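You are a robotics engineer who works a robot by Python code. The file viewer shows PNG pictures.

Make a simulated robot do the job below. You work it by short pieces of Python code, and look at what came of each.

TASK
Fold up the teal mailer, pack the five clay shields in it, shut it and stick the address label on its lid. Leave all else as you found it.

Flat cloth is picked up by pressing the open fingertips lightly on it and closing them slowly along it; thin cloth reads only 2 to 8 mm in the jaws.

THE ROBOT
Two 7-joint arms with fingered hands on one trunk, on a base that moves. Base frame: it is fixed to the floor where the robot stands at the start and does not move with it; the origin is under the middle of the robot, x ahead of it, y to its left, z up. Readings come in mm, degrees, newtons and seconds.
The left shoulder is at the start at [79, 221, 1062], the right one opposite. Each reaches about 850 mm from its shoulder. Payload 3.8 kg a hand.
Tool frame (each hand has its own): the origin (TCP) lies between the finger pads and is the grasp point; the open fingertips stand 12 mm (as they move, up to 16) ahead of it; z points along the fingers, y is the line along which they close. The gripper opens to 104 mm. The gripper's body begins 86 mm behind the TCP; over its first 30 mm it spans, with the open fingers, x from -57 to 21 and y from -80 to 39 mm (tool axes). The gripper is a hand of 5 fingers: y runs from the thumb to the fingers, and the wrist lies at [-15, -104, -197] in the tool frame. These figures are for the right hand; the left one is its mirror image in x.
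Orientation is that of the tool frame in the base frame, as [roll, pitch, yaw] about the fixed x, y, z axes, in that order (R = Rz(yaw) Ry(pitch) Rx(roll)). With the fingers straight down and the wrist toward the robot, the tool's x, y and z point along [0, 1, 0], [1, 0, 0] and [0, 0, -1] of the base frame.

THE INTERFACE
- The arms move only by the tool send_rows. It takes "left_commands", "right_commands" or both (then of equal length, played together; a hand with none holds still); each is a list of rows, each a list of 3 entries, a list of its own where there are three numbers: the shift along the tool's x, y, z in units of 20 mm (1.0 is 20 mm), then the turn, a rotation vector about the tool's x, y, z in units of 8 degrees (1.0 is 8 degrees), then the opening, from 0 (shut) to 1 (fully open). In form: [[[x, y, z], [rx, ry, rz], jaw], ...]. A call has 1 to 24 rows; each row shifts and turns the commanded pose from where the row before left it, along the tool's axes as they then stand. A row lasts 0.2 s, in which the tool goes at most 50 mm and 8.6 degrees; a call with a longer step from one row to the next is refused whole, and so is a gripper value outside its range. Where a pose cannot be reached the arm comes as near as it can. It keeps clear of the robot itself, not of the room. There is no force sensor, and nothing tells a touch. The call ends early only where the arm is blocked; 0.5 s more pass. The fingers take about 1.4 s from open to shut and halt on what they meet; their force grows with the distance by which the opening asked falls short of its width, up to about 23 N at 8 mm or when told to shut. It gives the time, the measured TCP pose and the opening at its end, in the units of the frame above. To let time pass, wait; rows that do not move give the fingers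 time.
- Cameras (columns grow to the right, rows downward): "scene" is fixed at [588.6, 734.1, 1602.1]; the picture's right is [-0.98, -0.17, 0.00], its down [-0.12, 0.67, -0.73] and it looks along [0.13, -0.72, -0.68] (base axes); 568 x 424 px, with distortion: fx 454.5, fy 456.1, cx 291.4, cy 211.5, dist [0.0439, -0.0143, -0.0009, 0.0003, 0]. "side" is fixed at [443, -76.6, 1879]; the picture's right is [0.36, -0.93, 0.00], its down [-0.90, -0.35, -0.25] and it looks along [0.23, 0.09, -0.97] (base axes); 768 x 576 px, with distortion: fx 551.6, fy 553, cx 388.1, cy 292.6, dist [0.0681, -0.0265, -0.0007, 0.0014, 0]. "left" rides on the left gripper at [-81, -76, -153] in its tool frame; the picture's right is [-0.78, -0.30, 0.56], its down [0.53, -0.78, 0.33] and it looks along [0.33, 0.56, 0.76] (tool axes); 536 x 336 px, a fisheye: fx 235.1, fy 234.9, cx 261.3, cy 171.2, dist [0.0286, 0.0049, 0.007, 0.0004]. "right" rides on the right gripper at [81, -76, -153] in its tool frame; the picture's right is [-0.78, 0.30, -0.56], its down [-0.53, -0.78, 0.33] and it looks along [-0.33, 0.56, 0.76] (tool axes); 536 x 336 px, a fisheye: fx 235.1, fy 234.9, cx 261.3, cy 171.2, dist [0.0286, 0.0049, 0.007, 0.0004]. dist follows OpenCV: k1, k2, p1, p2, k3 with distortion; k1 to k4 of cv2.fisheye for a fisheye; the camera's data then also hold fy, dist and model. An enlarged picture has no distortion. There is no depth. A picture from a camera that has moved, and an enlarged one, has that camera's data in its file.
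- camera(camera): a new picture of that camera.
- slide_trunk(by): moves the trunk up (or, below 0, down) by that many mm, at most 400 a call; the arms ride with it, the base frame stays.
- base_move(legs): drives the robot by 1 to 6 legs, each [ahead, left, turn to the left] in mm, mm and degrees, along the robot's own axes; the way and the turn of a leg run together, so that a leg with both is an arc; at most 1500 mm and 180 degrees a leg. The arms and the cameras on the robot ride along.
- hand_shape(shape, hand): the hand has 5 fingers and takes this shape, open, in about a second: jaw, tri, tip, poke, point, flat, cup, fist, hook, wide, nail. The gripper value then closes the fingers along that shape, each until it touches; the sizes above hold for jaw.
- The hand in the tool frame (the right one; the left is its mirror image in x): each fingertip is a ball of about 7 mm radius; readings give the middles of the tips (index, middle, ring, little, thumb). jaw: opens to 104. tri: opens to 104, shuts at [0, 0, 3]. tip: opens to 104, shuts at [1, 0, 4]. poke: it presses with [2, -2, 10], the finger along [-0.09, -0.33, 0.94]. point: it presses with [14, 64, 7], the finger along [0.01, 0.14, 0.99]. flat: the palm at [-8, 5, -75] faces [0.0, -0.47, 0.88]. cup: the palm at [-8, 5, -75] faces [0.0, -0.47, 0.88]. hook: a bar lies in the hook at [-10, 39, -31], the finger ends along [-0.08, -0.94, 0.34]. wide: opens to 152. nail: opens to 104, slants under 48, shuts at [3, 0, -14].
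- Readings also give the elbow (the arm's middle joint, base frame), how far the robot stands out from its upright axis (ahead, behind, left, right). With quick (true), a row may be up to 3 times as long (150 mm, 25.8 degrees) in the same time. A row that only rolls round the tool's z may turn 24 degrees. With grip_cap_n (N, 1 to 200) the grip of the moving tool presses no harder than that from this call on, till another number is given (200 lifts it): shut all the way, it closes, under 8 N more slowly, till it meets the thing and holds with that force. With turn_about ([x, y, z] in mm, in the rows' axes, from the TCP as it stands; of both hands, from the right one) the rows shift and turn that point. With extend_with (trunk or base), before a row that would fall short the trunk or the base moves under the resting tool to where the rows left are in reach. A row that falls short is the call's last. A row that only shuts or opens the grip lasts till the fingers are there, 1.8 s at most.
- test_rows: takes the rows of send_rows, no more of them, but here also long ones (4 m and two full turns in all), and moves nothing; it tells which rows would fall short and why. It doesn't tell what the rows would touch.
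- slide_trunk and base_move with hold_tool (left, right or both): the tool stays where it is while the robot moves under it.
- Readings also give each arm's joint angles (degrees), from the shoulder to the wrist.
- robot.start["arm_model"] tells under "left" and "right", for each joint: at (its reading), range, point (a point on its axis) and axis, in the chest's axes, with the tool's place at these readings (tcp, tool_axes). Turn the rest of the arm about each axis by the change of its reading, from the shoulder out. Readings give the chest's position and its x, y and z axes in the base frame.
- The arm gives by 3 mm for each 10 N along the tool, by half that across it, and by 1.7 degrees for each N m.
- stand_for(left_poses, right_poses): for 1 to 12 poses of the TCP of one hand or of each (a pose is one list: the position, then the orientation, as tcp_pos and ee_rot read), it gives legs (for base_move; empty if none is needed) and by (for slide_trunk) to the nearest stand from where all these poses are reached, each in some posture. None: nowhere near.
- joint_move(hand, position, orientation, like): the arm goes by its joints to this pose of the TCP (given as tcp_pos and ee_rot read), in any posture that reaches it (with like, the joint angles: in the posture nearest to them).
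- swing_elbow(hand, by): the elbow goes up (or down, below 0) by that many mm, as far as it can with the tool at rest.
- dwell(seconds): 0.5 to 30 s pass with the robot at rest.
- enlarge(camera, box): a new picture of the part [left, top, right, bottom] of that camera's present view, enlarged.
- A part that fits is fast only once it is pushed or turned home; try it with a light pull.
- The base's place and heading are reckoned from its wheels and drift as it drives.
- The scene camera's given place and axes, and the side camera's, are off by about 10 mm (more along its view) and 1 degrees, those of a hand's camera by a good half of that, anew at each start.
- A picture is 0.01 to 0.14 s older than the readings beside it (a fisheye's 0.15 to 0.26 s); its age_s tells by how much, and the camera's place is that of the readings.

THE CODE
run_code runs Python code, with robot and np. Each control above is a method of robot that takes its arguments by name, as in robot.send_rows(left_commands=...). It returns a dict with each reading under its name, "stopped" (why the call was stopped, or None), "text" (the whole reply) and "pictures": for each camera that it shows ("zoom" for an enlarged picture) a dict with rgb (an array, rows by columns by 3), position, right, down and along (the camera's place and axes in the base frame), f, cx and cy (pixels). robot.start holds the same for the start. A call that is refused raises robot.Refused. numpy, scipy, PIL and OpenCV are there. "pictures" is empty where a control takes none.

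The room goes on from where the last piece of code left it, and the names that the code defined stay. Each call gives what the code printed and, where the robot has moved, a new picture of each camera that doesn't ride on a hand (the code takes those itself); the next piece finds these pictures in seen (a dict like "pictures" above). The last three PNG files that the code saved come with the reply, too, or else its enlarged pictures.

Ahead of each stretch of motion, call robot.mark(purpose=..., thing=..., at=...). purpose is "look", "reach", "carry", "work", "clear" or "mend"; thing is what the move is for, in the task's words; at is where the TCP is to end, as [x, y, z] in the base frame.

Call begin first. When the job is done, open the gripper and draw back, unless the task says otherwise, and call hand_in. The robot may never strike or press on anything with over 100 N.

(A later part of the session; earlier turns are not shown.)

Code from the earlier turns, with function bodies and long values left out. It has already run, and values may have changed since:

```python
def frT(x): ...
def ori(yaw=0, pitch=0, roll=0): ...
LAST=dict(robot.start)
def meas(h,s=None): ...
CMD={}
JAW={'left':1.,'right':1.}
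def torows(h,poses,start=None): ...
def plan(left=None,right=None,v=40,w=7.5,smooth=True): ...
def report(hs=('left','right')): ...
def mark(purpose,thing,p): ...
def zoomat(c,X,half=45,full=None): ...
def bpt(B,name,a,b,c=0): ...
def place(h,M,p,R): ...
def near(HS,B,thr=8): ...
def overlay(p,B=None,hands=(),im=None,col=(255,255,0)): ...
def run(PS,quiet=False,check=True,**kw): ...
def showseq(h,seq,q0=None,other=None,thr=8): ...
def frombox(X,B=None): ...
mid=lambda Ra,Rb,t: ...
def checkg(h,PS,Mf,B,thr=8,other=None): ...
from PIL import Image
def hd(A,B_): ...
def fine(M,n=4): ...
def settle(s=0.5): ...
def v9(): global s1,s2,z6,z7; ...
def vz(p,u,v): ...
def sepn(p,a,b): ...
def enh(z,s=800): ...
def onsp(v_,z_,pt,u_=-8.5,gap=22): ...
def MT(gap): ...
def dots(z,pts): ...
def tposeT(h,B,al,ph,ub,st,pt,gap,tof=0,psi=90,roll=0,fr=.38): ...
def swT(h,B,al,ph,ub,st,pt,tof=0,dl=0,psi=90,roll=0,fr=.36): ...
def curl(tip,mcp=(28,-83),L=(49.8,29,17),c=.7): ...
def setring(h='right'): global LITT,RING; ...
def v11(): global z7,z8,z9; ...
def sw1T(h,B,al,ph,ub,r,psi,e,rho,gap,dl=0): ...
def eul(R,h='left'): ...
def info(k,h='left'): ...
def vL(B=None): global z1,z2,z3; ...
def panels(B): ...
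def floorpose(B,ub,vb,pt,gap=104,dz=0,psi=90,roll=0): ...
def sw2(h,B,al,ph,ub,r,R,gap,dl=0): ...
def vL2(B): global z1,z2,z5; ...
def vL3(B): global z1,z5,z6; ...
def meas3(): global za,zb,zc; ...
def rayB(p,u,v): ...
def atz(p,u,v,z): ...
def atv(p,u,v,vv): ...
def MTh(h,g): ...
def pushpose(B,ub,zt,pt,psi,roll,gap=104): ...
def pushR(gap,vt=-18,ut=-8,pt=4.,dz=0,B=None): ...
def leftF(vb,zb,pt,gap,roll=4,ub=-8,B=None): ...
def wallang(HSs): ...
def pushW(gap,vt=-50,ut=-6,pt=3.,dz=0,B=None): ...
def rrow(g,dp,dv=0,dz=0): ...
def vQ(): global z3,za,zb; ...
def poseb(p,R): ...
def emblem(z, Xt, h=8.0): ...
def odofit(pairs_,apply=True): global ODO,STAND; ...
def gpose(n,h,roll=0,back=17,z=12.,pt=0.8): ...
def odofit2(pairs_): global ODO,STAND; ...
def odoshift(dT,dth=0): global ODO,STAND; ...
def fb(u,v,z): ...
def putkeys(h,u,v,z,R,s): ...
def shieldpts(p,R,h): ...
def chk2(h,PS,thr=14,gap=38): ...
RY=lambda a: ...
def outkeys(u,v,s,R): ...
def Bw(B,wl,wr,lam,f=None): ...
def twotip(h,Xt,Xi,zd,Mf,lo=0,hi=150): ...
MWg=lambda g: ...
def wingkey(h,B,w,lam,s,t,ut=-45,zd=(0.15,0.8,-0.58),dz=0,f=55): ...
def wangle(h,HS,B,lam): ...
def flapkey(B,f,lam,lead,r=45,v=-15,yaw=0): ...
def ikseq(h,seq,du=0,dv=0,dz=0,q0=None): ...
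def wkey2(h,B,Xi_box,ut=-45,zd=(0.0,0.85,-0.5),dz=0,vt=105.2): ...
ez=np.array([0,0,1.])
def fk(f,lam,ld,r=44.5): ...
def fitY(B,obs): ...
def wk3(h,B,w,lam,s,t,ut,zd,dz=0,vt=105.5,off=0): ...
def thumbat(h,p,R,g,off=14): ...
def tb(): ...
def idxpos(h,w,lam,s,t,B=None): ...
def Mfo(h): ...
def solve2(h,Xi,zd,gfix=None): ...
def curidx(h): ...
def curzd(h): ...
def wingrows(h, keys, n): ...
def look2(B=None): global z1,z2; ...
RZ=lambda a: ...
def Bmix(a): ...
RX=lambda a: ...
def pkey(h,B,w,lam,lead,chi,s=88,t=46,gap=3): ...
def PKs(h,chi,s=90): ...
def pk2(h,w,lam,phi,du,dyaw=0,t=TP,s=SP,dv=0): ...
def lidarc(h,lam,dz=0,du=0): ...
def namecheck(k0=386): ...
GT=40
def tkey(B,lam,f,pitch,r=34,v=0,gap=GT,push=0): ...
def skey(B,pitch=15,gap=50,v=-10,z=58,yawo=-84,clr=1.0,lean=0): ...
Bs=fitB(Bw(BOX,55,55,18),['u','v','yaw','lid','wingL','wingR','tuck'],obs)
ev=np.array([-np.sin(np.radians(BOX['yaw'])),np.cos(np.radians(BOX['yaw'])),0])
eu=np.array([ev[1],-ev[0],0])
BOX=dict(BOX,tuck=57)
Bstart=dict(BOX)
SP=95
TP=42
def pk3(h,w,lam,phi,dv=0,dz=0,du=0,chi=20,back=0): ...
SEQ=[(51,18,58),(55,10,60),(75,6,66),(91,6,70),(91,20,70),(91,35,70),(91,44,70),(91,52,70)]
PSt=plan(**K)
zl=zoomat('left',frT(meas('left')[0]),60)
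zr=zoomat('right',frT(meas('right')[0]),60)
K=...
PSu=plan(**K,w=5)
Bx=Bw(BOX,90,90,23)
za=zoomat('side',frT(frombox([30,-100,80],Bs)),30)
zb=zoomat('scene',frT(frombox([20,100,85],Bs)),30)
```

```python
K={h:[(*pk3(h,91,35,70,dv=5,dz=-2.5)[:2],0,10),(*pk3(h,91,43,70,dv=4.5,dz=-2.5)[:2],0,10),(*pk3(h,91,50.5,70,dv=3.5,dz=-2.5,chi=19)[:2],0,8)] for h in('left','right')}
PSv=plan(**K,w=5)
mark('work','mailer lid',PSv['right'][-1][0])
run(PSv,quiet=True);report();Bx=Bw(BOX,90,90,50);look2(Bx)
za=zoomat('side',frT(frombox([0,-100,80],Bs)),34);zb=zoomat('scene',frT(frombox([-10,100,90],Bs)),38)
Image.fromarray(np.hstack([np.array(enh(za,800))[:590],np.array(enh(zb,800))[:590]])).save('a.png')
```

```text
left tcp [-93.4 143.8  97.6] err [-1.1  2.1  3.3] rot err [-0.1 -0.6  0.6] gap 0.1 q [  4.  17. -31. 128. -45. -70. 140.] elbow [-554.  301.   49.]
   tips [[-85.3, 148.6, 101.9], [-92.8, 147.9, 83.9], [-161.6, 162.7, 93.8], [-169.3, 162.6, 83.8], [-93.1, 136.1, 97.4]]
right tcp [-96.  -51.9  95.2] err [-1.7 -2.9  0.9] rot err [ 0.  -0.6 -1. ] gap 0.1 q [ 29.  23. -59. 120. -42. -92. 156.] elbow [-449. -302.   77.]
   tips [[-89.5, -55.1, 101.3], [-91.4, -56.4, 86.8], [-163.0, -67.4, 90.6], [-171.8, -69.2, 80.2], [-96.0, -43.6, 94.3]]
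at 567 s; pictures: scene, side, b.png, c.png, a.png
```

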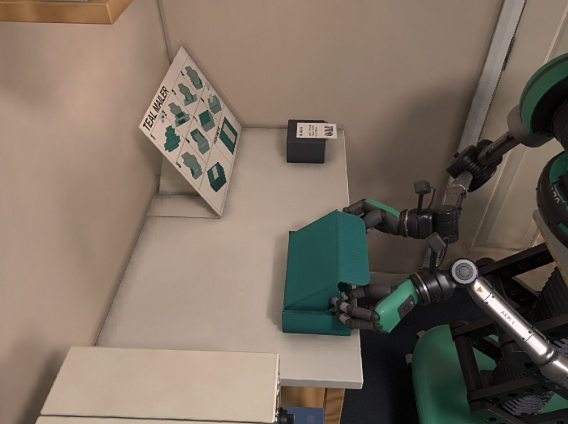

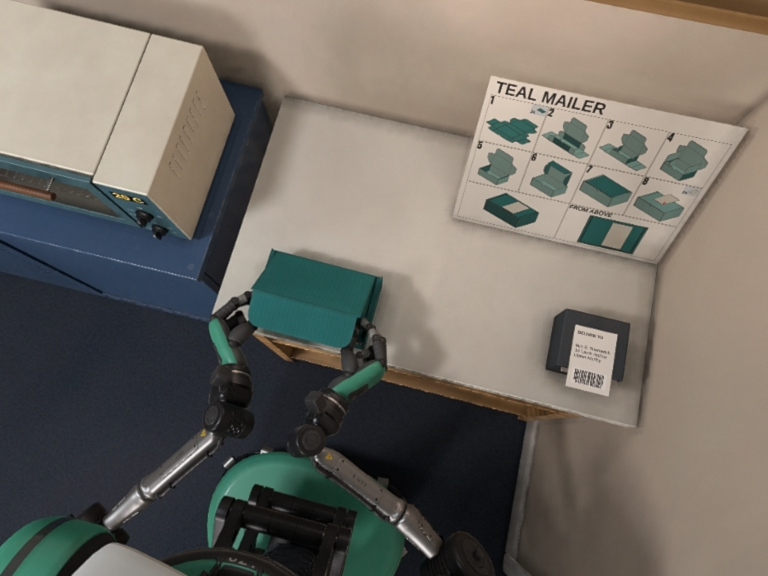

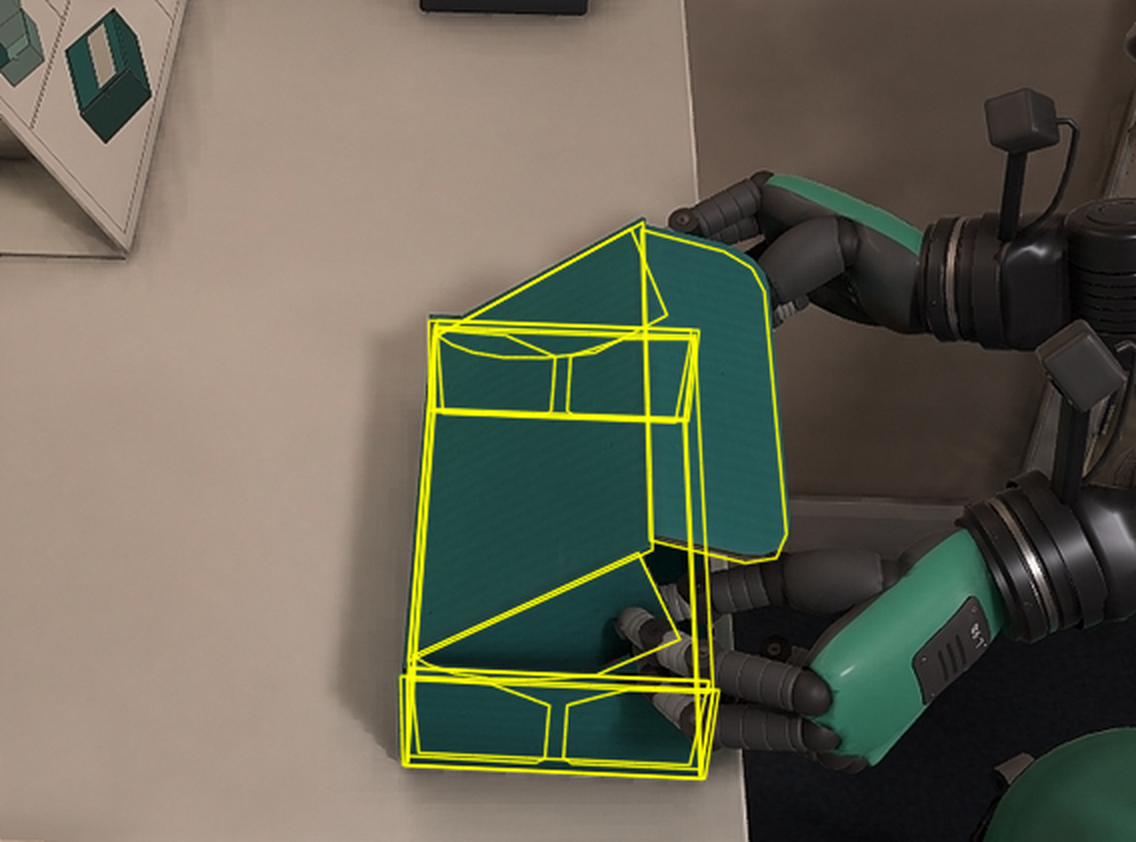

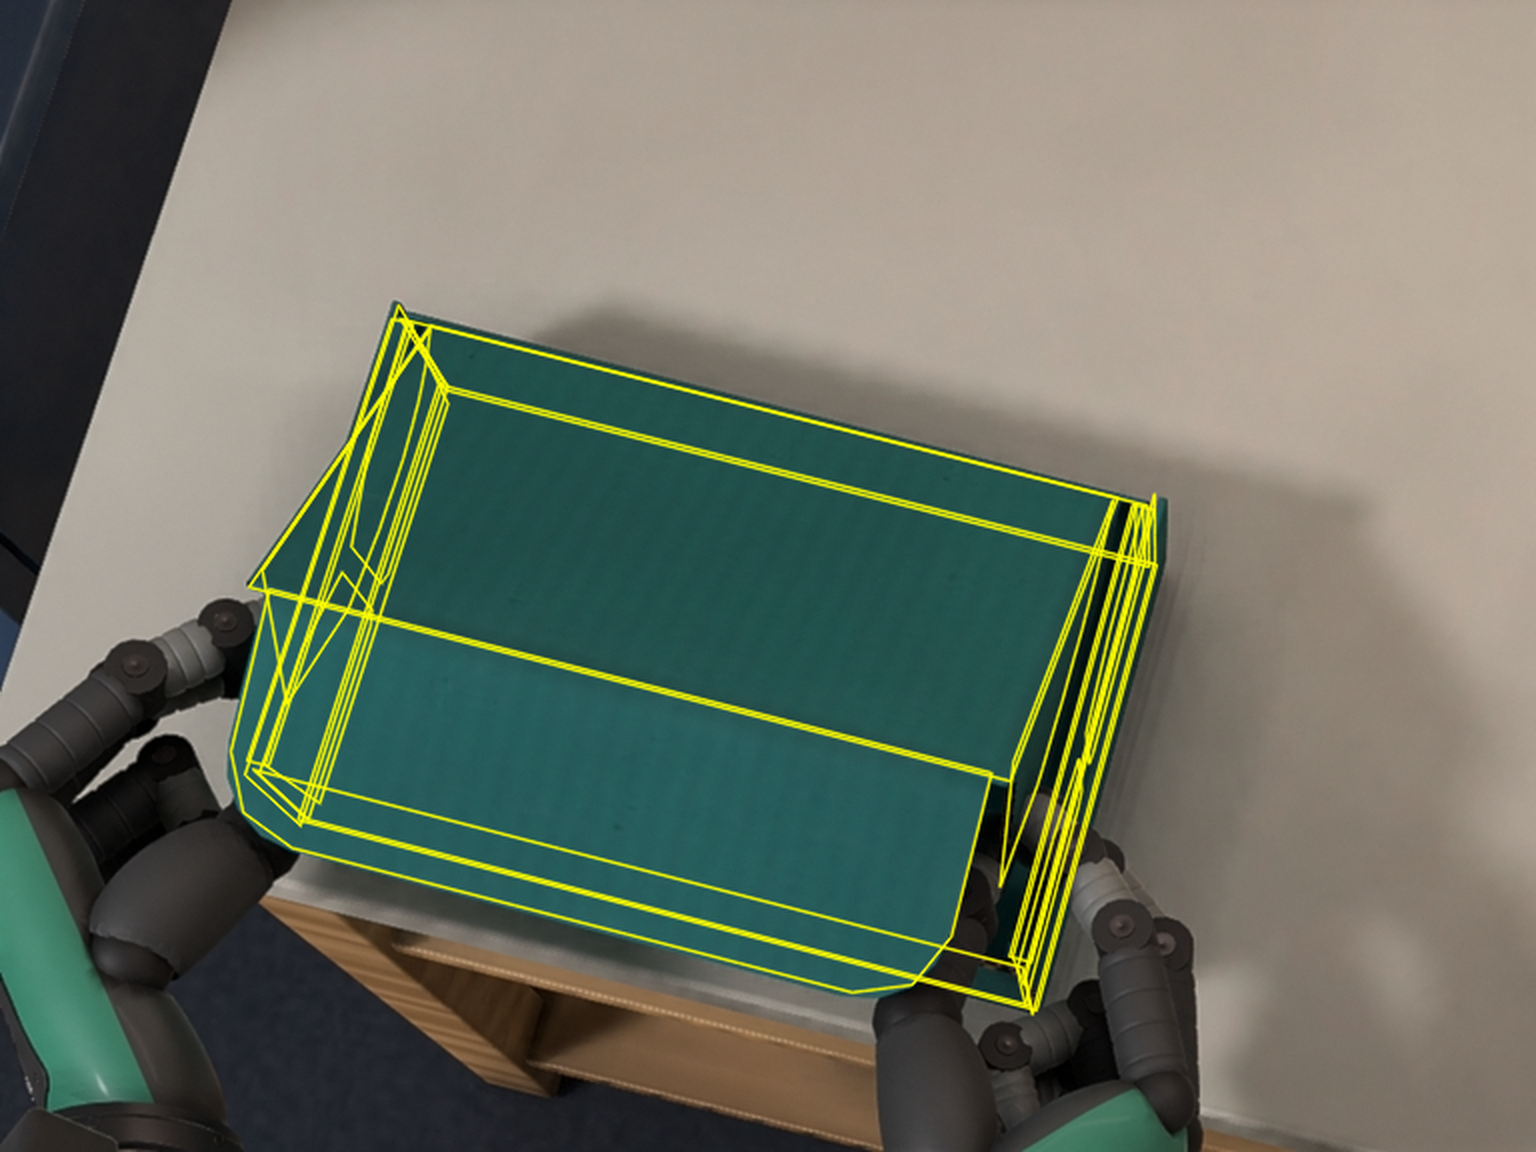

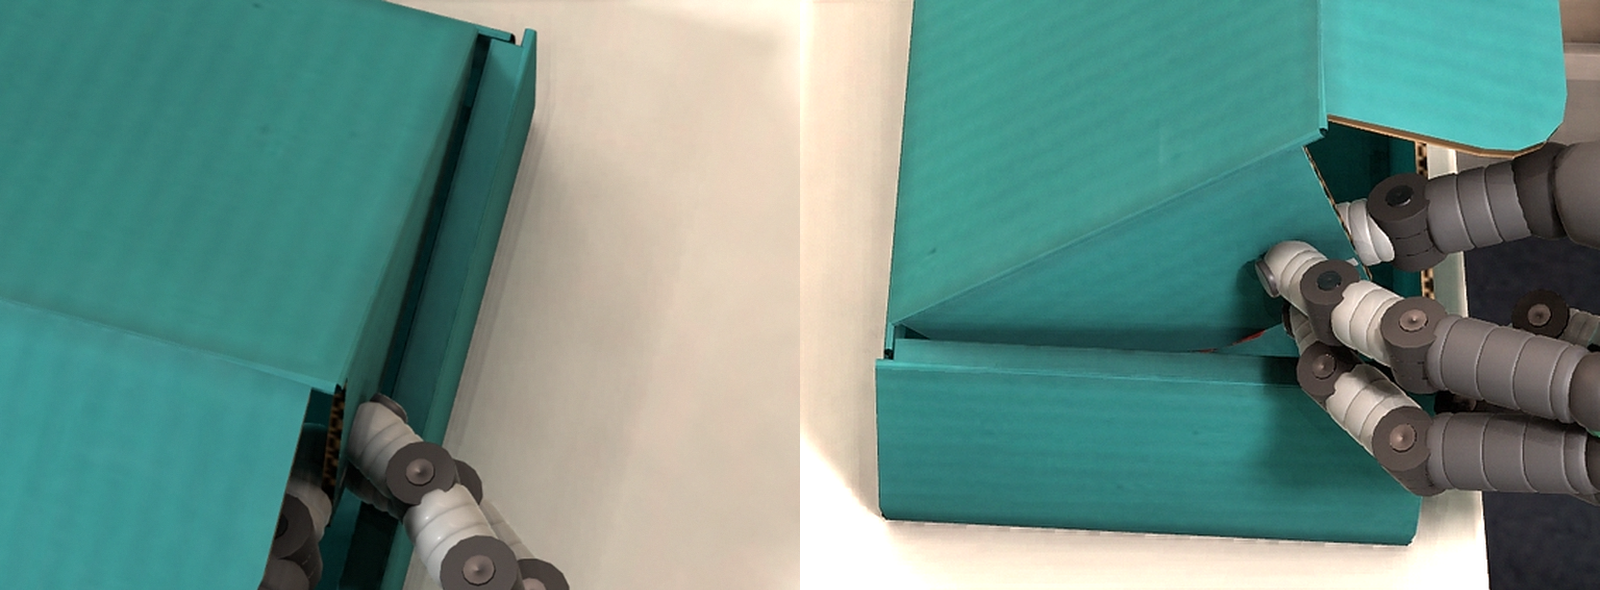

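```python
BOX=Bw(dict(BOX,u=-56,v=45.3),89,89,50,56);Bstart=dict(Bstart)
def lkey(B,lam,pitch,s=106,v=-12,gap=GT,up=0,f=56):
    Bx=Bw(B,89,89,lam,f);M=MTh('right',gap);R=ori(B['yaw'],pitch,0)
    X=bpt(Bx,'lid',133.5+s,v,-8.55-up);c=(M['index'][-1,:3]+M['middle'][-1,:3])/2
    return X-R@c,R,M,Bx
lk=pk3('left',90,50.5,78,dv=1,dz=-3,chi=19);HL=place('left',lk[2],*lk[:2]);print(lk[0]-CMD['left'][0],near(HL,BOX,8))
for pt in(-12,-8,-4): 
    k=lkey(BOX,49,pt);showseq('right',[k],q0=[100,21,-90,110,41,-89,89],other=HL,thr=14)
kL=lkey(BOX,49,-9,up=12)
cr=CMD['right'];cl=CMD['left'];Rr1=RZ(9)@cr[1]
p1=cr[0]-4*ev+2*ez
pre=[(cr[0]+(p1-cr[0])*a,mid(cr[1],Rr1,a*.6),g/104) for a,g in((.5,8),(1,18),(1,26))]
kr=[(p1-30*eu-6*ev+1*ez,Rr1,26/104,18),(fb(-66,-150,108),mid(Rr1,kL[1],.12),30/104,26),(fb(-28,-165,160),mid(Rr1,kL[1],.42),GT/104,32),(fb(-18,-90,200),mid(Rr1,kL[1],.78),GT/104,34),(kL[0]+[2,-10,18],kL[1],GT/104,30),(kL[0],kL[1],GT/104,12)]
sv=(CMD['right'],JAW['right']);CMD['right']=pre[-1][:2];JAW['right']=pre[-1][2]
rr=pre+plan(right=kr,w=8.2)['right'];CMD['right'],JAW['right']=sv
def quant(rows,g0,full=104):
    o=[]
    for p,R,j in rows:
        if abs(j-g0)*full>=3.3: g0=j
        o.append((p,R,g0))
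    return o
rr=quant(rr,0)
ll=[(cl[0]+(lk[0]-cl[0])*a,mid(cl[1],lk[1],b),0) for a,b in((.5,.15),(1,.35),(1,.55),(1,.75),(1,.9))]+[(lk[0],lk[1],0)]*(len(rr)-5)
PSx={'left':ll,'right':rr}
checkg('right',PSx,lambda j:MTh('right',j*104),BOX,thr=16)
print([round(hd(place('right',MTh('right',a[2]*104),*a[:2]),place('left',MTh('left',3),*b[:2]))) for a,b in zip(rr,ll)])
print(robot.test_rows(**{h+'_commands':torows(h,PSx[h][:24]) for h in PSx})['text'][:300]);ikseq('right',rr[::3]);
```

```text
[-0.2  2.8 -0.4] {'middle/wingL': -0.3, 'index/wingL': -0.1, 'thumb/wingL': 0.8, 'ring/outL': 5.6, 'thumb/tuck': 5.6, 'middle/spL': 5.7, 'middle/outL': 5.8, 'middle/inL': 6.4}
[-90.  34. 153.] [107.  20. -93.  94.  73. -83.  75.] e 0 d 468 oth 80 {'middle/lid': 0.2, 'index/lid': 0.3, 'thumb/tuck': 2.5}
[-91.  34. 151.] [106.  21. -93.  98.  68. -82.  78.] e 0 d 454 oth 74 {'thumb/tuck': -0.9, 'middle/lid': 0.2, 'index/lid': 0.3}
[-91.  34. 150.] [105.  22. -93. 101.  63. -83.  81.] e 0 d 441 oth 61 {'thumb/tuck': -4.5, 'middle/lid': 0.2, 'index/lid': 0.3}
right 20 rows {'middle/wingR': (-1.3, 0), 'index/wingR': (-1.1, 0), 'thumb/wingR': (5.3, 0), 'ring/outR': (5.4, 0), 'thumb/tuck': (6.4, 0), 'middle/spR': (6.5, 0), 'middle/outR': (6.7, 0), 'middle/inR': (6.8, 0), 'ring/spR': (7.8, 0), 'ring/front': (8.5, 0), 'ring/efR': (10.1, 0), 'ring/inR': (11.2, 0), 'middle/efR': (12.0, 0), 'middle/lid': (14.0, 19), 'index/lid': (14.2, 19), 'little/outR': (14.5, 0), 'thumb/lid': (15.4, 19)}
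[33, 41, 35, 36, 47, 76, 113, 136, 159, 174, 177, 173, 164, 153, 142, 125, 109, 99, 88, 85]
every row is in reach
left fingertips at the last pose, as now bent (base frame): [[596.0, 224.0, 899.0], [589.0, 223.0, 880.0], [519.0, 220.0, 892.0], [511.0, 219.0, 882.0], [592.0, 211.0, 893.0]]
right fingertips at the last pose, as now bent (base frame): [[616.0, 117.0, 956.0], [619.0, 101.0, 95
   [-94. -51.  95.] [  1.  -1. -34. 122. -56. -63. 132.] e 0 d 355 m 22
   [-109.  -54.   96.] [ -3.   1. -32. 126. -53. -59. 128.] e 0 d 335 m 18
   [-123. -104.  108.] [ -5.  10. -21. 138. -27. -60. 104.] e 0 d 281 m 6
   [ -90. -119.  152.] [ 20.  23. -18. 135.   5. -83.  85.] e 0 d 295 m 9
   [-78. -89. 188.] [ 73.  50. -58. 124.  43. -84.  96.] e 0 d 347 m 20
   [-76. -17. 196.] [106.  34. -87. 106.  66. -82.  85.] e 0 d 421 m 33
   [-83.  33. 166.] [108.  21. -92.  95.  71. -83.  76.] e 0 d 465 m 32
at 567 s; pictures: scene, side
```

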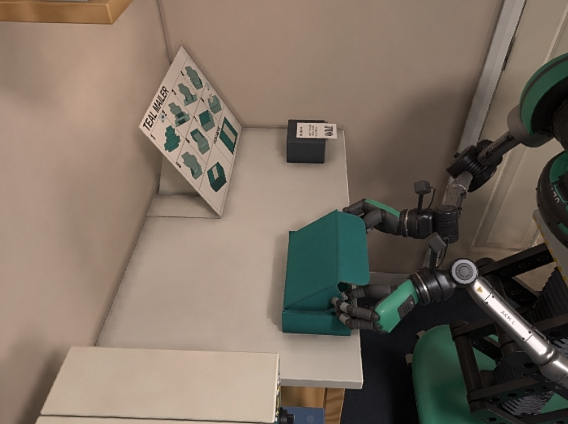

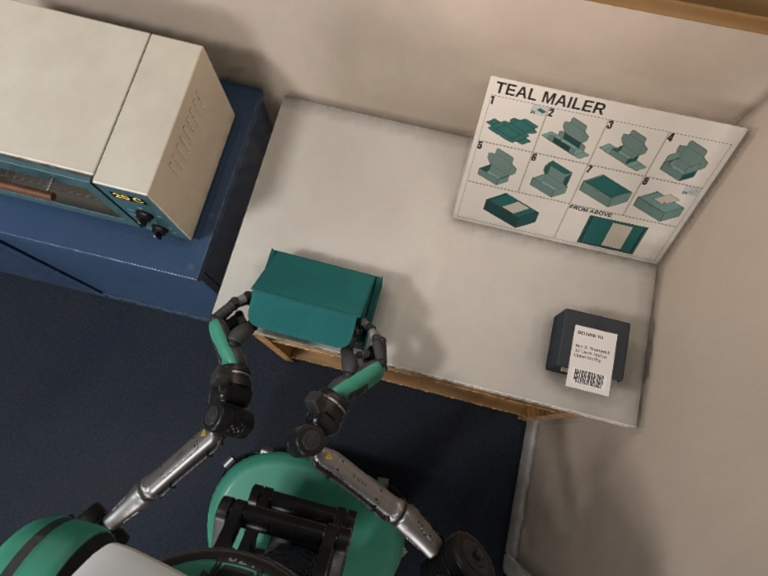

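```python
mark('clear','mailer lid, right wing',rr[5][0])
run({h:PSx[h][:4] for h in PSx},quiet=True,grip_cap_n=16);report();look2(BOX)
```

```text
left tcp [-94.3 144.7  95.3] err [-1.8  0.1  1.4] rot err [-0.4 -0.3  0.2] gap 0.0 q [  5.  14. -33. 125. -52. -74. 141.] elbow [-547.  285.   44.]
   tips [[-85.8, 149.3, 102.1], [-92.9, 149.3, 86.7], [-164.0, 157.4, 92.4], [-171.7, 156.9, 82.5], [-92.5, 137.4, 96.8]]
right tcp [-111.3  -54.1   95.4] err [-1.9 -0.3 -1. ] rot err [-0.  -0.3 -0.1] gap 25.5 q [ 27.  31. -59. 126. -37. -86. 156.] elbow [-464. -340.   87.]
   tips [[-96.7, -70.1, 99.8], [-102.6, -70.7, 82.5], [-168.9, -72.4, 89.5], [-178.4, -74.9, 80.8], [-117.4, -33.9, 96.8]]
at 569 s; pictures: scene, side, b.png, c.png
```

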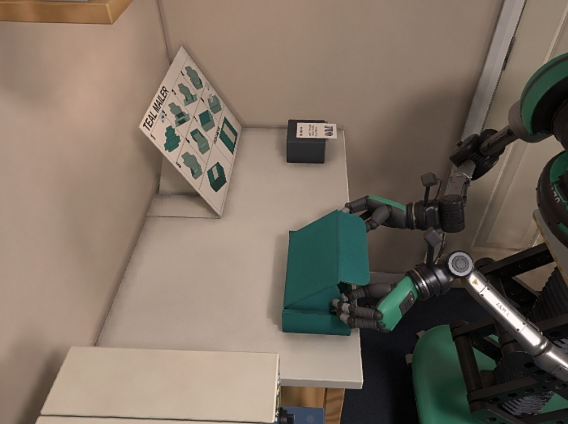

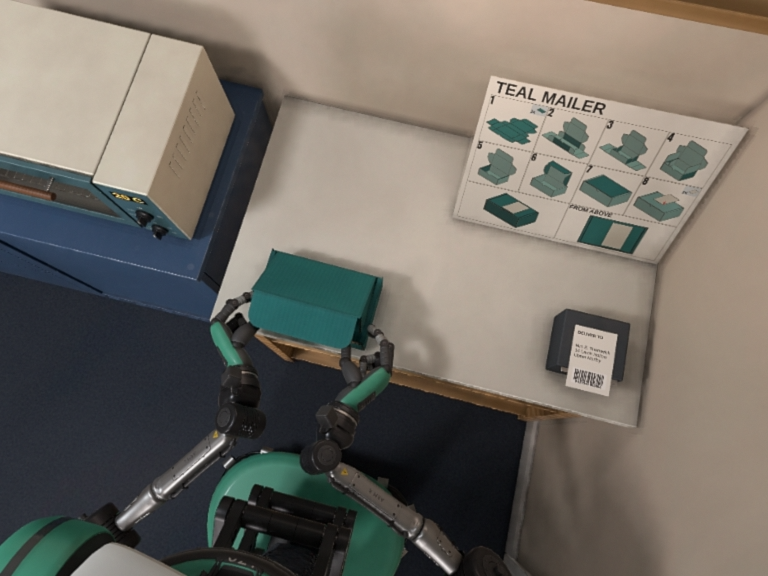

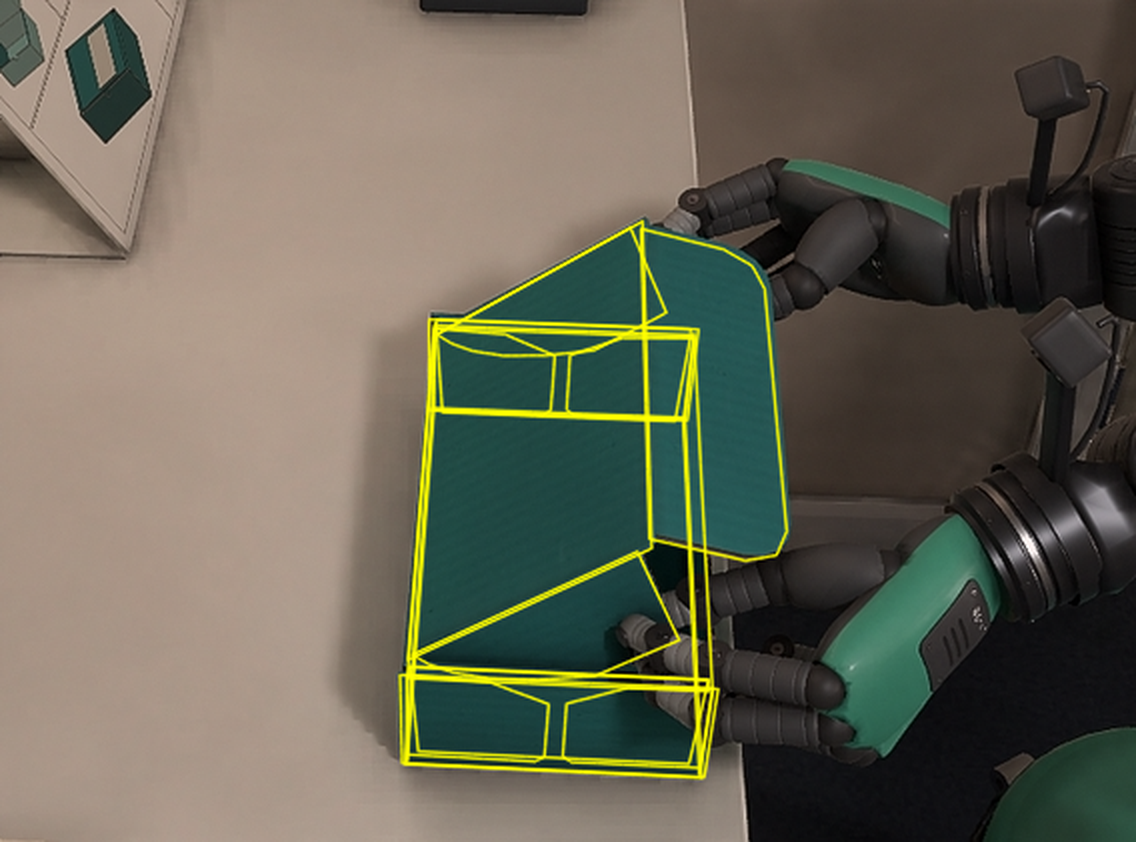

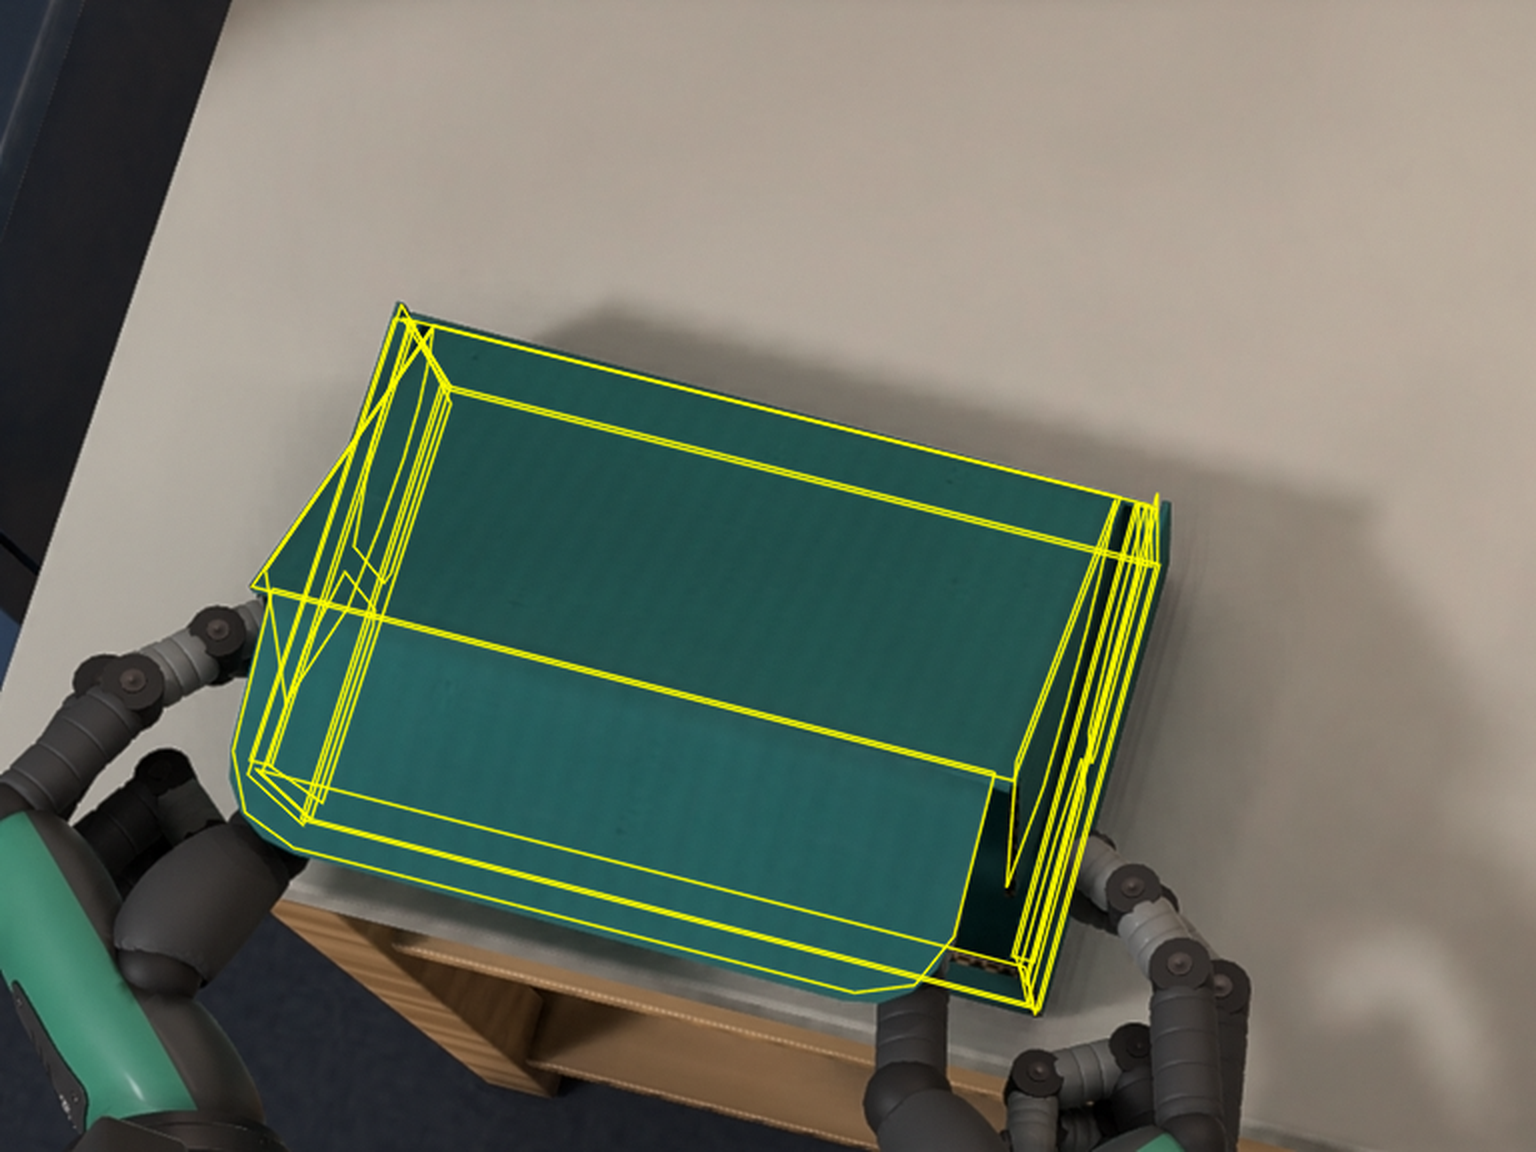

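```python
BOX=dict(BOX,u=-56.6,v=44.8,yaw=-0.9)
mark('reach','mailer lid',rr[-1][0])
run({'right':rr[4:]},quiet=True,grip_cap_n=200);report();look2(BOX)
zr=zoomat('right',frT(meas('right')[0]),70);Image.fromarray(overlay(zr,BOX)).resize((900,900),Image.LANCZOS).save('a.png')
print(near(place('right',fine(MTh('right',40),2),*meas('right')),BOX,20))
```

```text
left tcp [-93.6 145.   94.4] err [-1.   0.4  0.5] rot err [-0.4 -0.2  0.1] gap 0.0 q [  5.  14. -33. 126. -52. -74. 140.] elbow [-545.  284.   43.]
   tips [[-85.0, 149.6, 101.2], [-92.2, 149.6, 85.8], [-163.2, 157.8, 91.6], [-171.0, 157.4, 81.7], [-92.5, 137.1, 94.5]]
right tcp [-83.8  33.5 160.4] err [-0.9 -0.2 -0.5] rot err [-0.1 -0.1  0.1] gap 38.8 q [  82.   16.  -64.   95.   46. -101.   64.] elbow [-279. -264.  254.]
   tips [[-57.1, 42.8, 152.4], [-58.3, 24.5, 152.4], [-82.4, 9.1, 216.1], [-82.8, -2.0, 222.3], [-111.9, 34.0, 161.8]]
{'thumb/tuck': 7.7, 'middle/lid': 13.6, 'index/lid': 13.6, 'thumb/lid': 15.4}
at 572 s; pictures: scene, side, b.png, c.png, a.png
```

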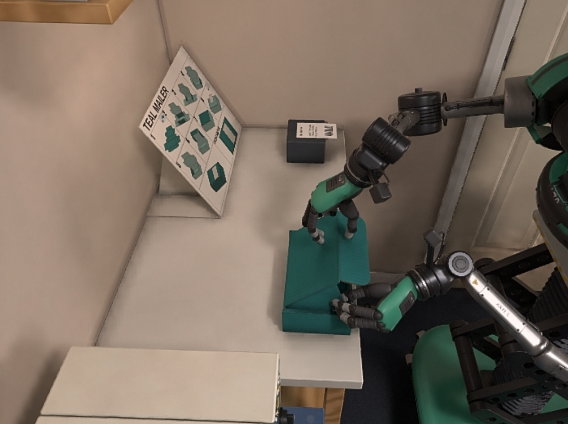

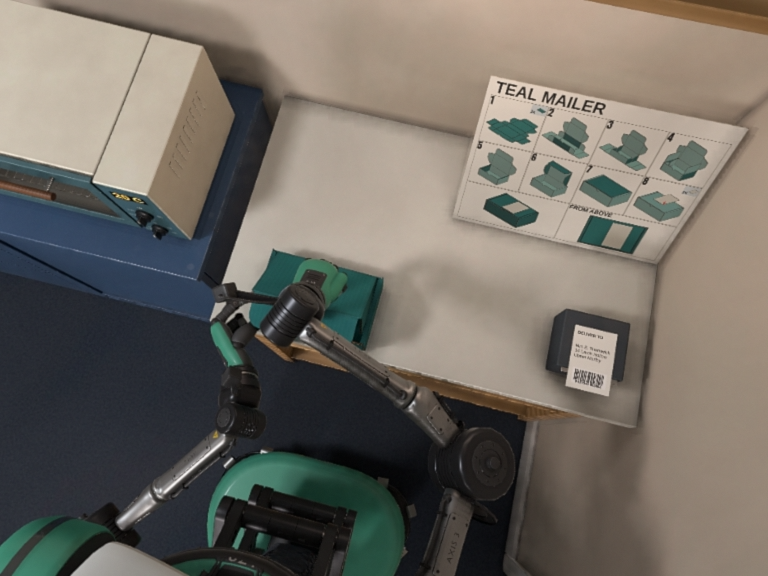

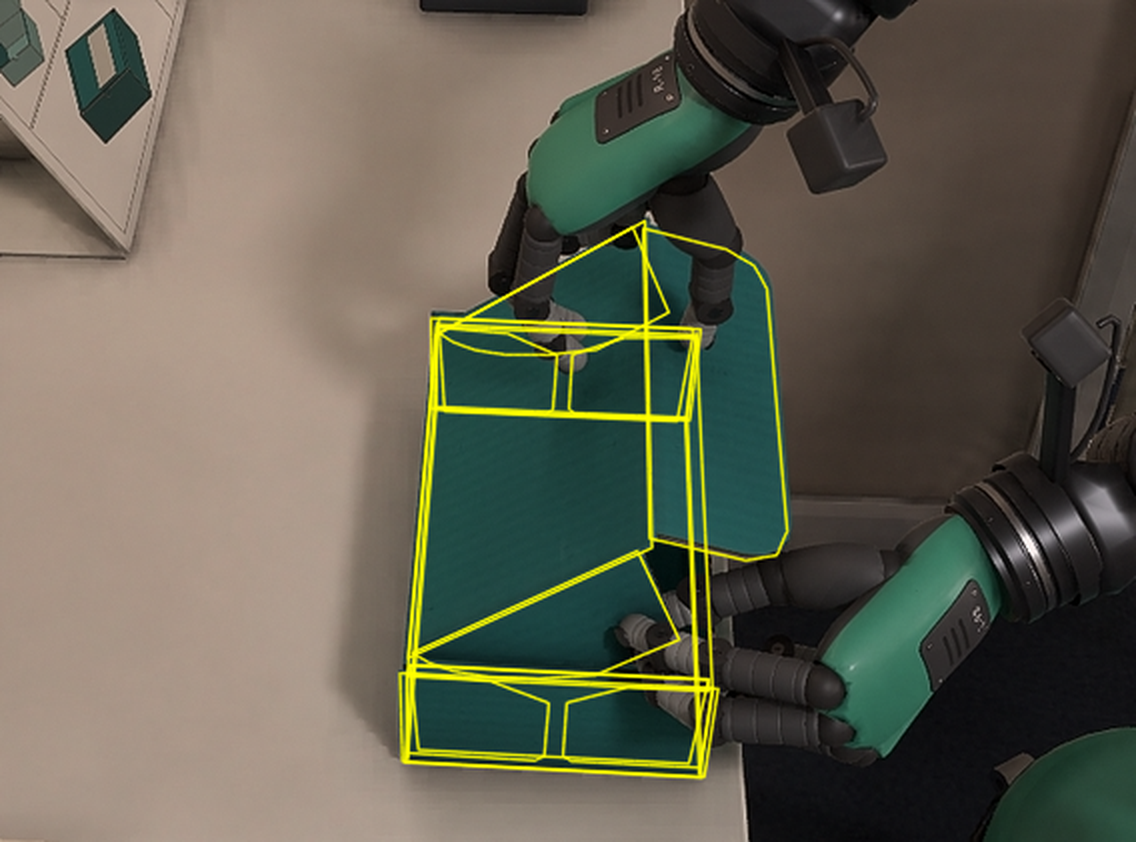

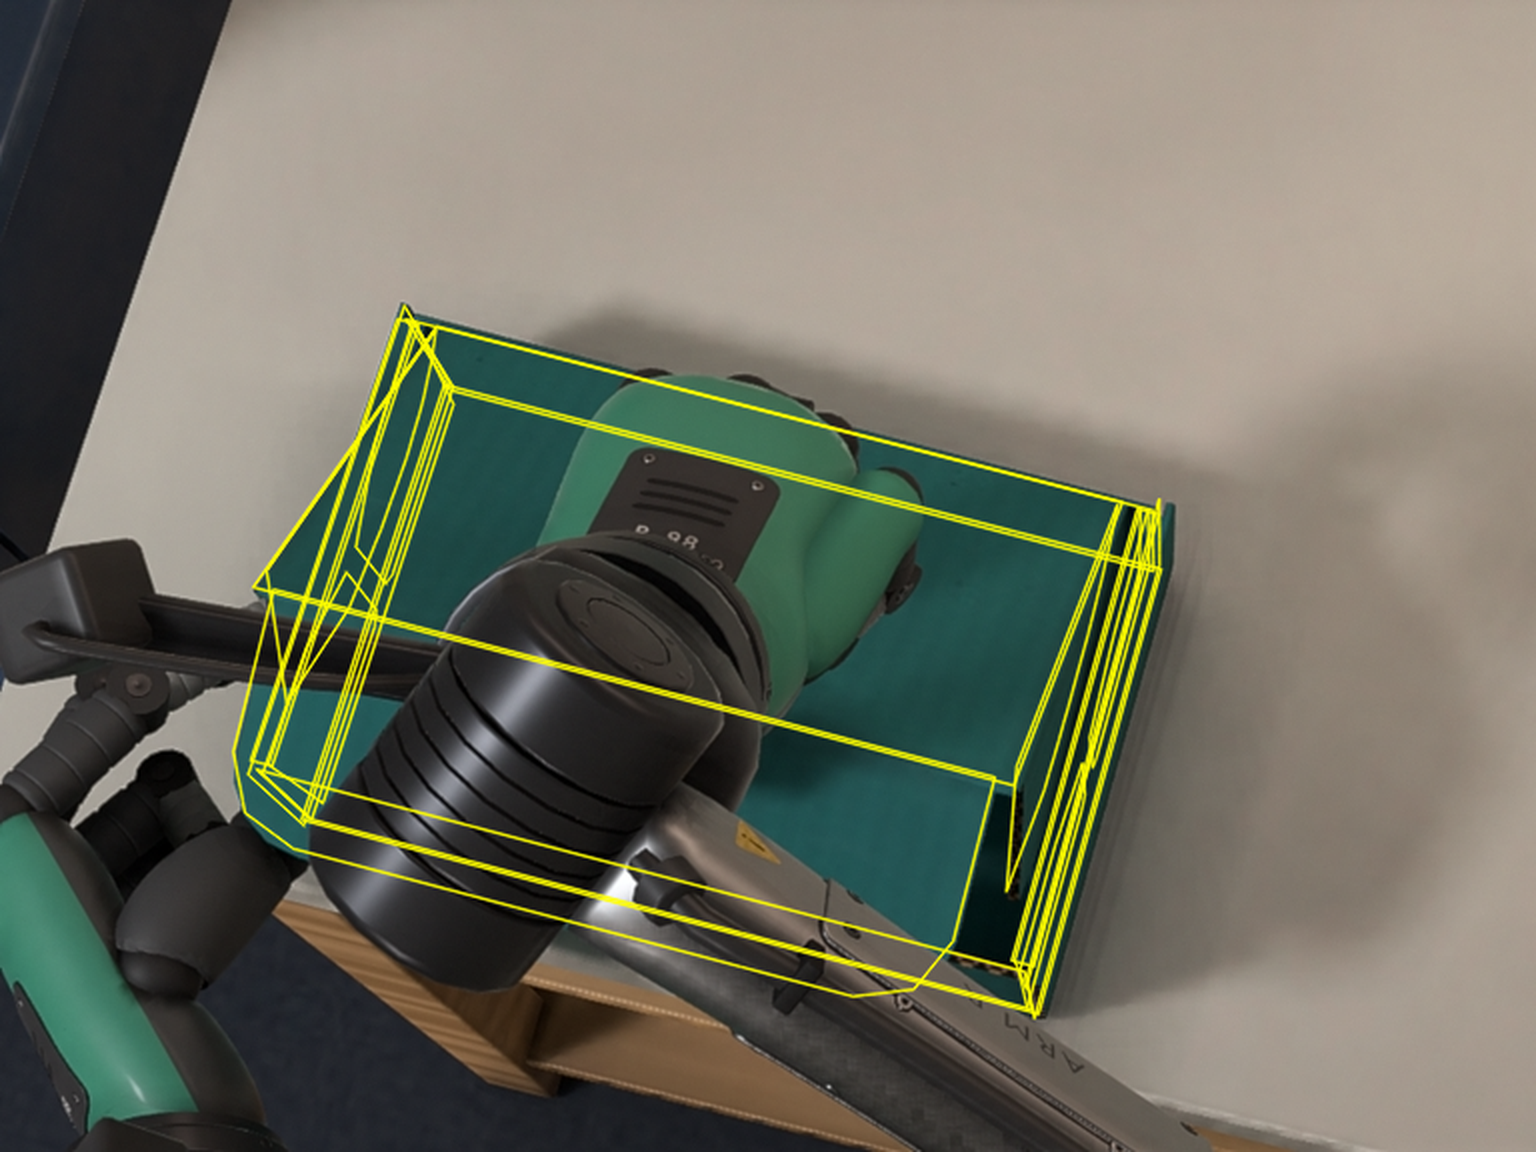

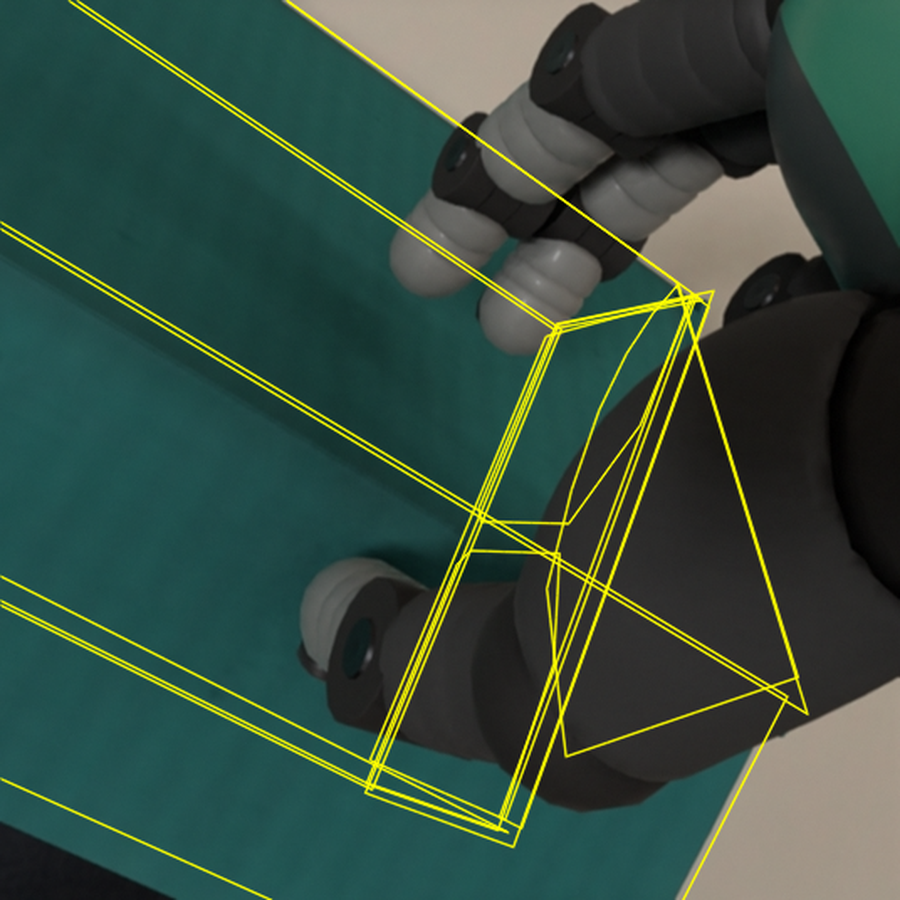

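```python
BOX=dict(BOX,u=-56.8,v=44.2,yaw=-0.9)
ev=np.array([-np.sin(np.radians(BOX['yaw'])),np.cos(np.radians(BOX['yaw'])),0]);eu=np.array([ev[1],-ev[0],0])
print(JAW['right']*104)
GT=JAW['right']*104
kL2=lkey(BOX,50.5,-8,s=111,v=-8,gap=GT,up=-1.5);print(near(place('right',kL2[2],*kL2[:2]),BOX,8),kL2[0]-CMD['right'][0])
T_=panels(BOX)['tuck'][0];print('thumb r',(place('right',kL2[2],*kL2[:2])['thumb'][-1,:3]-T_[:3,3])@T_[:3,:3]-[263.5,0,0])
PSy=plan(right=[(kL2[0]+[1,0,5],kL2[1],None,7),(kL2[0],kL2[1],None,3)])
mark('reach','mailer lid',kL2[0])
run(PSy,quiet=True);report()
HR=place('right',MTh('right',GT),*CMD['right'])
kS=skey(BOX,14,yawo=-87,lean=15,v=-18,z=60,clr=2.5)
cl=CMD['left'];p1=cl[0]+1*ev+1*ez
pre=[(cl[0]+(p1-cl[0])*a,cl[1],g/104) for a,g in((.5,8),(1,18),(1,26))]
Rl1=RZ(-14)@cl[1]
kl=[(p1-30*eu+5*ev+1*ez,mid(cl[1],Rl1,.7),26/104,18),(fb(-62,152,108),mid(Rl1,kS[1],.08),30/104,26),(fb(-15,175,150),mid(Rl1,kS[1],.35),40/104,32),(fb(45,135,165),mid(Rl1,kS[1],.7),50/104,34),(kS[0]+22*eu+22*ev+58*ez,mid(Rl1,kS[1],.96),50/104,30),(kS[0]+9*eu+2*ev+12*ez,kS[1],50/104,20),(kS[0],kS[1],50/104,7)]
sv=(CMD['left'],JAW['left']);CMD['left']=pre[-1][:2];JAW['left']=pre[-1][2]
ll=quant(pre+plan(left=kl,w=8.3)['left'],0);CMD['left'],JAW['left']=sv
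PSz={'left':ll};checkg('left',PSz,lambda j:MTh('left',j*104),BOX,thr=22)
print([round(hd(HR,place('left',MTh('left',b[2]*104),*b[:2]))) for b in ll])
print(robot.test_rows(left_commands=torows('left',ll[2::2]+ll[-1:]))['text'][:400]);ikseq('left',ll[::3]);
```

```text
40.0
{'middle/lid': -2.3, 'index/lid': -2.1, 'thumb/tuck': 2.7} [-15.6   3.3  -9.5]
thumb r [ 34.1  -7.8 -11.2]
left tcp [-93.5 144.9  93.5] err [-0.9  0.3 -0.4] rot err [-0.2 -0.1  0.1] gap 0.0 q [  5.  14. -33. 125. -52. -74. 141.] elbow [-547.  286.   44.]
   tips [[-84.9, 149.5, 100.3], [-92.1, 149.6, 84.9], [-163.2, 157.6, 90.9], [-170.9, 157.2, 81.0], [-92.4, 137.0, 93.6]]
right tcp [-98.7  36.8 150.8] err [-0.2 -0.3 -0.7] rot err [ 0.1 -0.4 -0.3] gap 38.9 q [  80.   17.  -66.   99.   45. -102.   68.] elbow [-281. -271.  252.]
   tips [[-71.7, 45.7, 143.4], [-72.7, 27.4, 144.2], [-98.9, 12.2, 206.4], [-99.6, 1.1, 212.6], [-126.9, 37.5, 151.5]]
left 29 rows {'thumb/wingL': (1.9, 0), 'index/lid': (2.6, 28), 'index/back': (2.6, 28), 'middle/wingL': (3.3, 0), 'index/wingL': (3.6, 0), 'thumb/back': (4.1, 28), 'thumb/lid': (4.1, 28), 'thumb/tuck': (5.4, 1), 'middle/outL': (6.0, 0), 'middle/spL': (6.0, 0), 'ring/outL': (6.2, 0), 'middle/inL': (8.0, 0), 'ring/spL': (9.1, 0), 'ring/front': (9.2, 0), 'cam/lid': (10.7, 28), 'ring/efL': (10.8, 0), 'ring/inL': (11.8, 0), 'middle/efL': (11.9, 0), 'cam/wingL': (13.6, 27), 'wrist/oven': (14.8, 21), 'cam/tuck': (15.3, 28), 'little/outL': (16.1, 0), 'middle/front': (16.6, 4), 'little/front': (18.0, 0), 'little/efL': (18.9, 0), 'little/spL': (20.1, 0), 'thumb/spL': (20.1, 0), 'thumb/inL': (20.1, 0), 'middle/back': (20.9, 28), 'middle/lid': (20.9, 28), 'thumb/front': (21.2, 4), 'little/inL': (21.5, 0), 'thumb/outL': (21.9, 5)}
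[69, 68, 68, 79, 85, 98, 109, 113, 114, 115, 115, 117, 119, 119, 118, 116, 113, 108, 98, 87, 77, 70, 64, 56, 47, 42, 41, 40, 39]
every row is in reach
left fingertips at the last pose, as now bent (base frame): [[717.0, 139.0, 854.0], [733.0, 142.0, 859.0], [728.0, 169.0, 925.0], [738.0, 173.0, 932.0], [724.0, 153.0, 854.0]]
   [-93. 145.  94.] [ -2.   1. -26. 125. -57. -63. 132.] e 0 d 340 m 19
   [-108.  146.   95.] [ -7.   2. -25. 129. -54. -59. 129.] e 0 d 320 m 15
   [-116.  197.  108.] [-15.  11.  -4. 137. -16. -38.  98.] e 0 d 285 m 7
   [-91. 215. 135.] [ -9.  32.   3. 131.  14. -26.  77.] e 0 d 312 m 13
   [-61. 218. 153.] [  4.  63.  -8. 120.  35.  -7.  66.] e 0 d 365 m 24
   [-36. 203. 162.] [ 72.  76. -79. 107.   9.  12.  92.] e 0 d 418 m 37
   [ -7. 175. 165.] [ 86.  65. -86.  92. -25.  29. 110.] e 0 d 474 m 52
   [ 41. 109. 138.] [ 87.  42. -81.  69. -44.  46. 107.] e 0 d 544 m 65
   [48. 66. 90.] [ 84.  29. -76.  57. -57.  55.  99.] e 0 d 572 m 52
   [33. 57. 59.] [ 80.  29. -75.  61. -61.  54.  98.] e 0 d 565 m 52
at 574 s; pictures: scene, side
```

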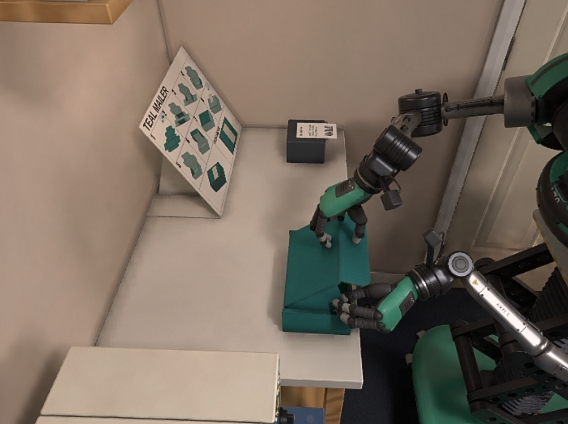

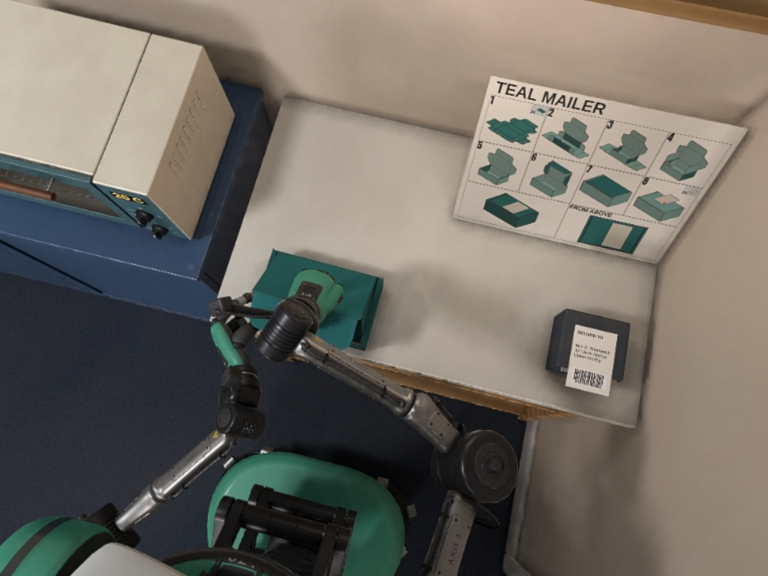

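```python
mark('clear','mailer lid, left wing',ll[5][0])
run({'left':ll[:4]},quiet=True);report();look2(Bw(BOX,88,88,51,56))
print(LAST['right_fingertips'])
```

```text
left tcp [-111.6  146.8   95.4] err [-3.7  0.4  0.4] rot err [-0.2  0.   0.4] gap 23.6 q [  2.  18. -33. 130. -49. -72. 140.] elbow [-565.  305.   47.]
   tips [[-99.5, 164.5, 101.3], [-105.0, 164.7, 84.5], [-172.0, 157.7, 89.9], [-181.3, 157.9, 82.2], [-115.3, 125.3, 95.8]]
right tcp [-98.8  36.2 149.2] err [-0.3 -0.9 -2.3] rot err [ 0.2 -0.2 -0.2] gap 39.6 q [  80.   17.  -66.   99.   45. -102.   68.] elbow [-281. -270.  249.]
   tips [[-71.8, 45.2, 141.7], [-72.9, 26.8, 142.2], [-98.7, 11.5, 204.8], [-99.4, 0.4, 210.9], [-127.0, 36.9, 150.0]]
[[9.5, 27.6, 3.8], [-8.9, 26.8, 3.4], [-24.5, -7.0, -55.2], [-35.6, -8.3, -61.3], [0.2, -28.0, 3.0]]
at 577 s; pictures: scene, side, b.png, c.png
```

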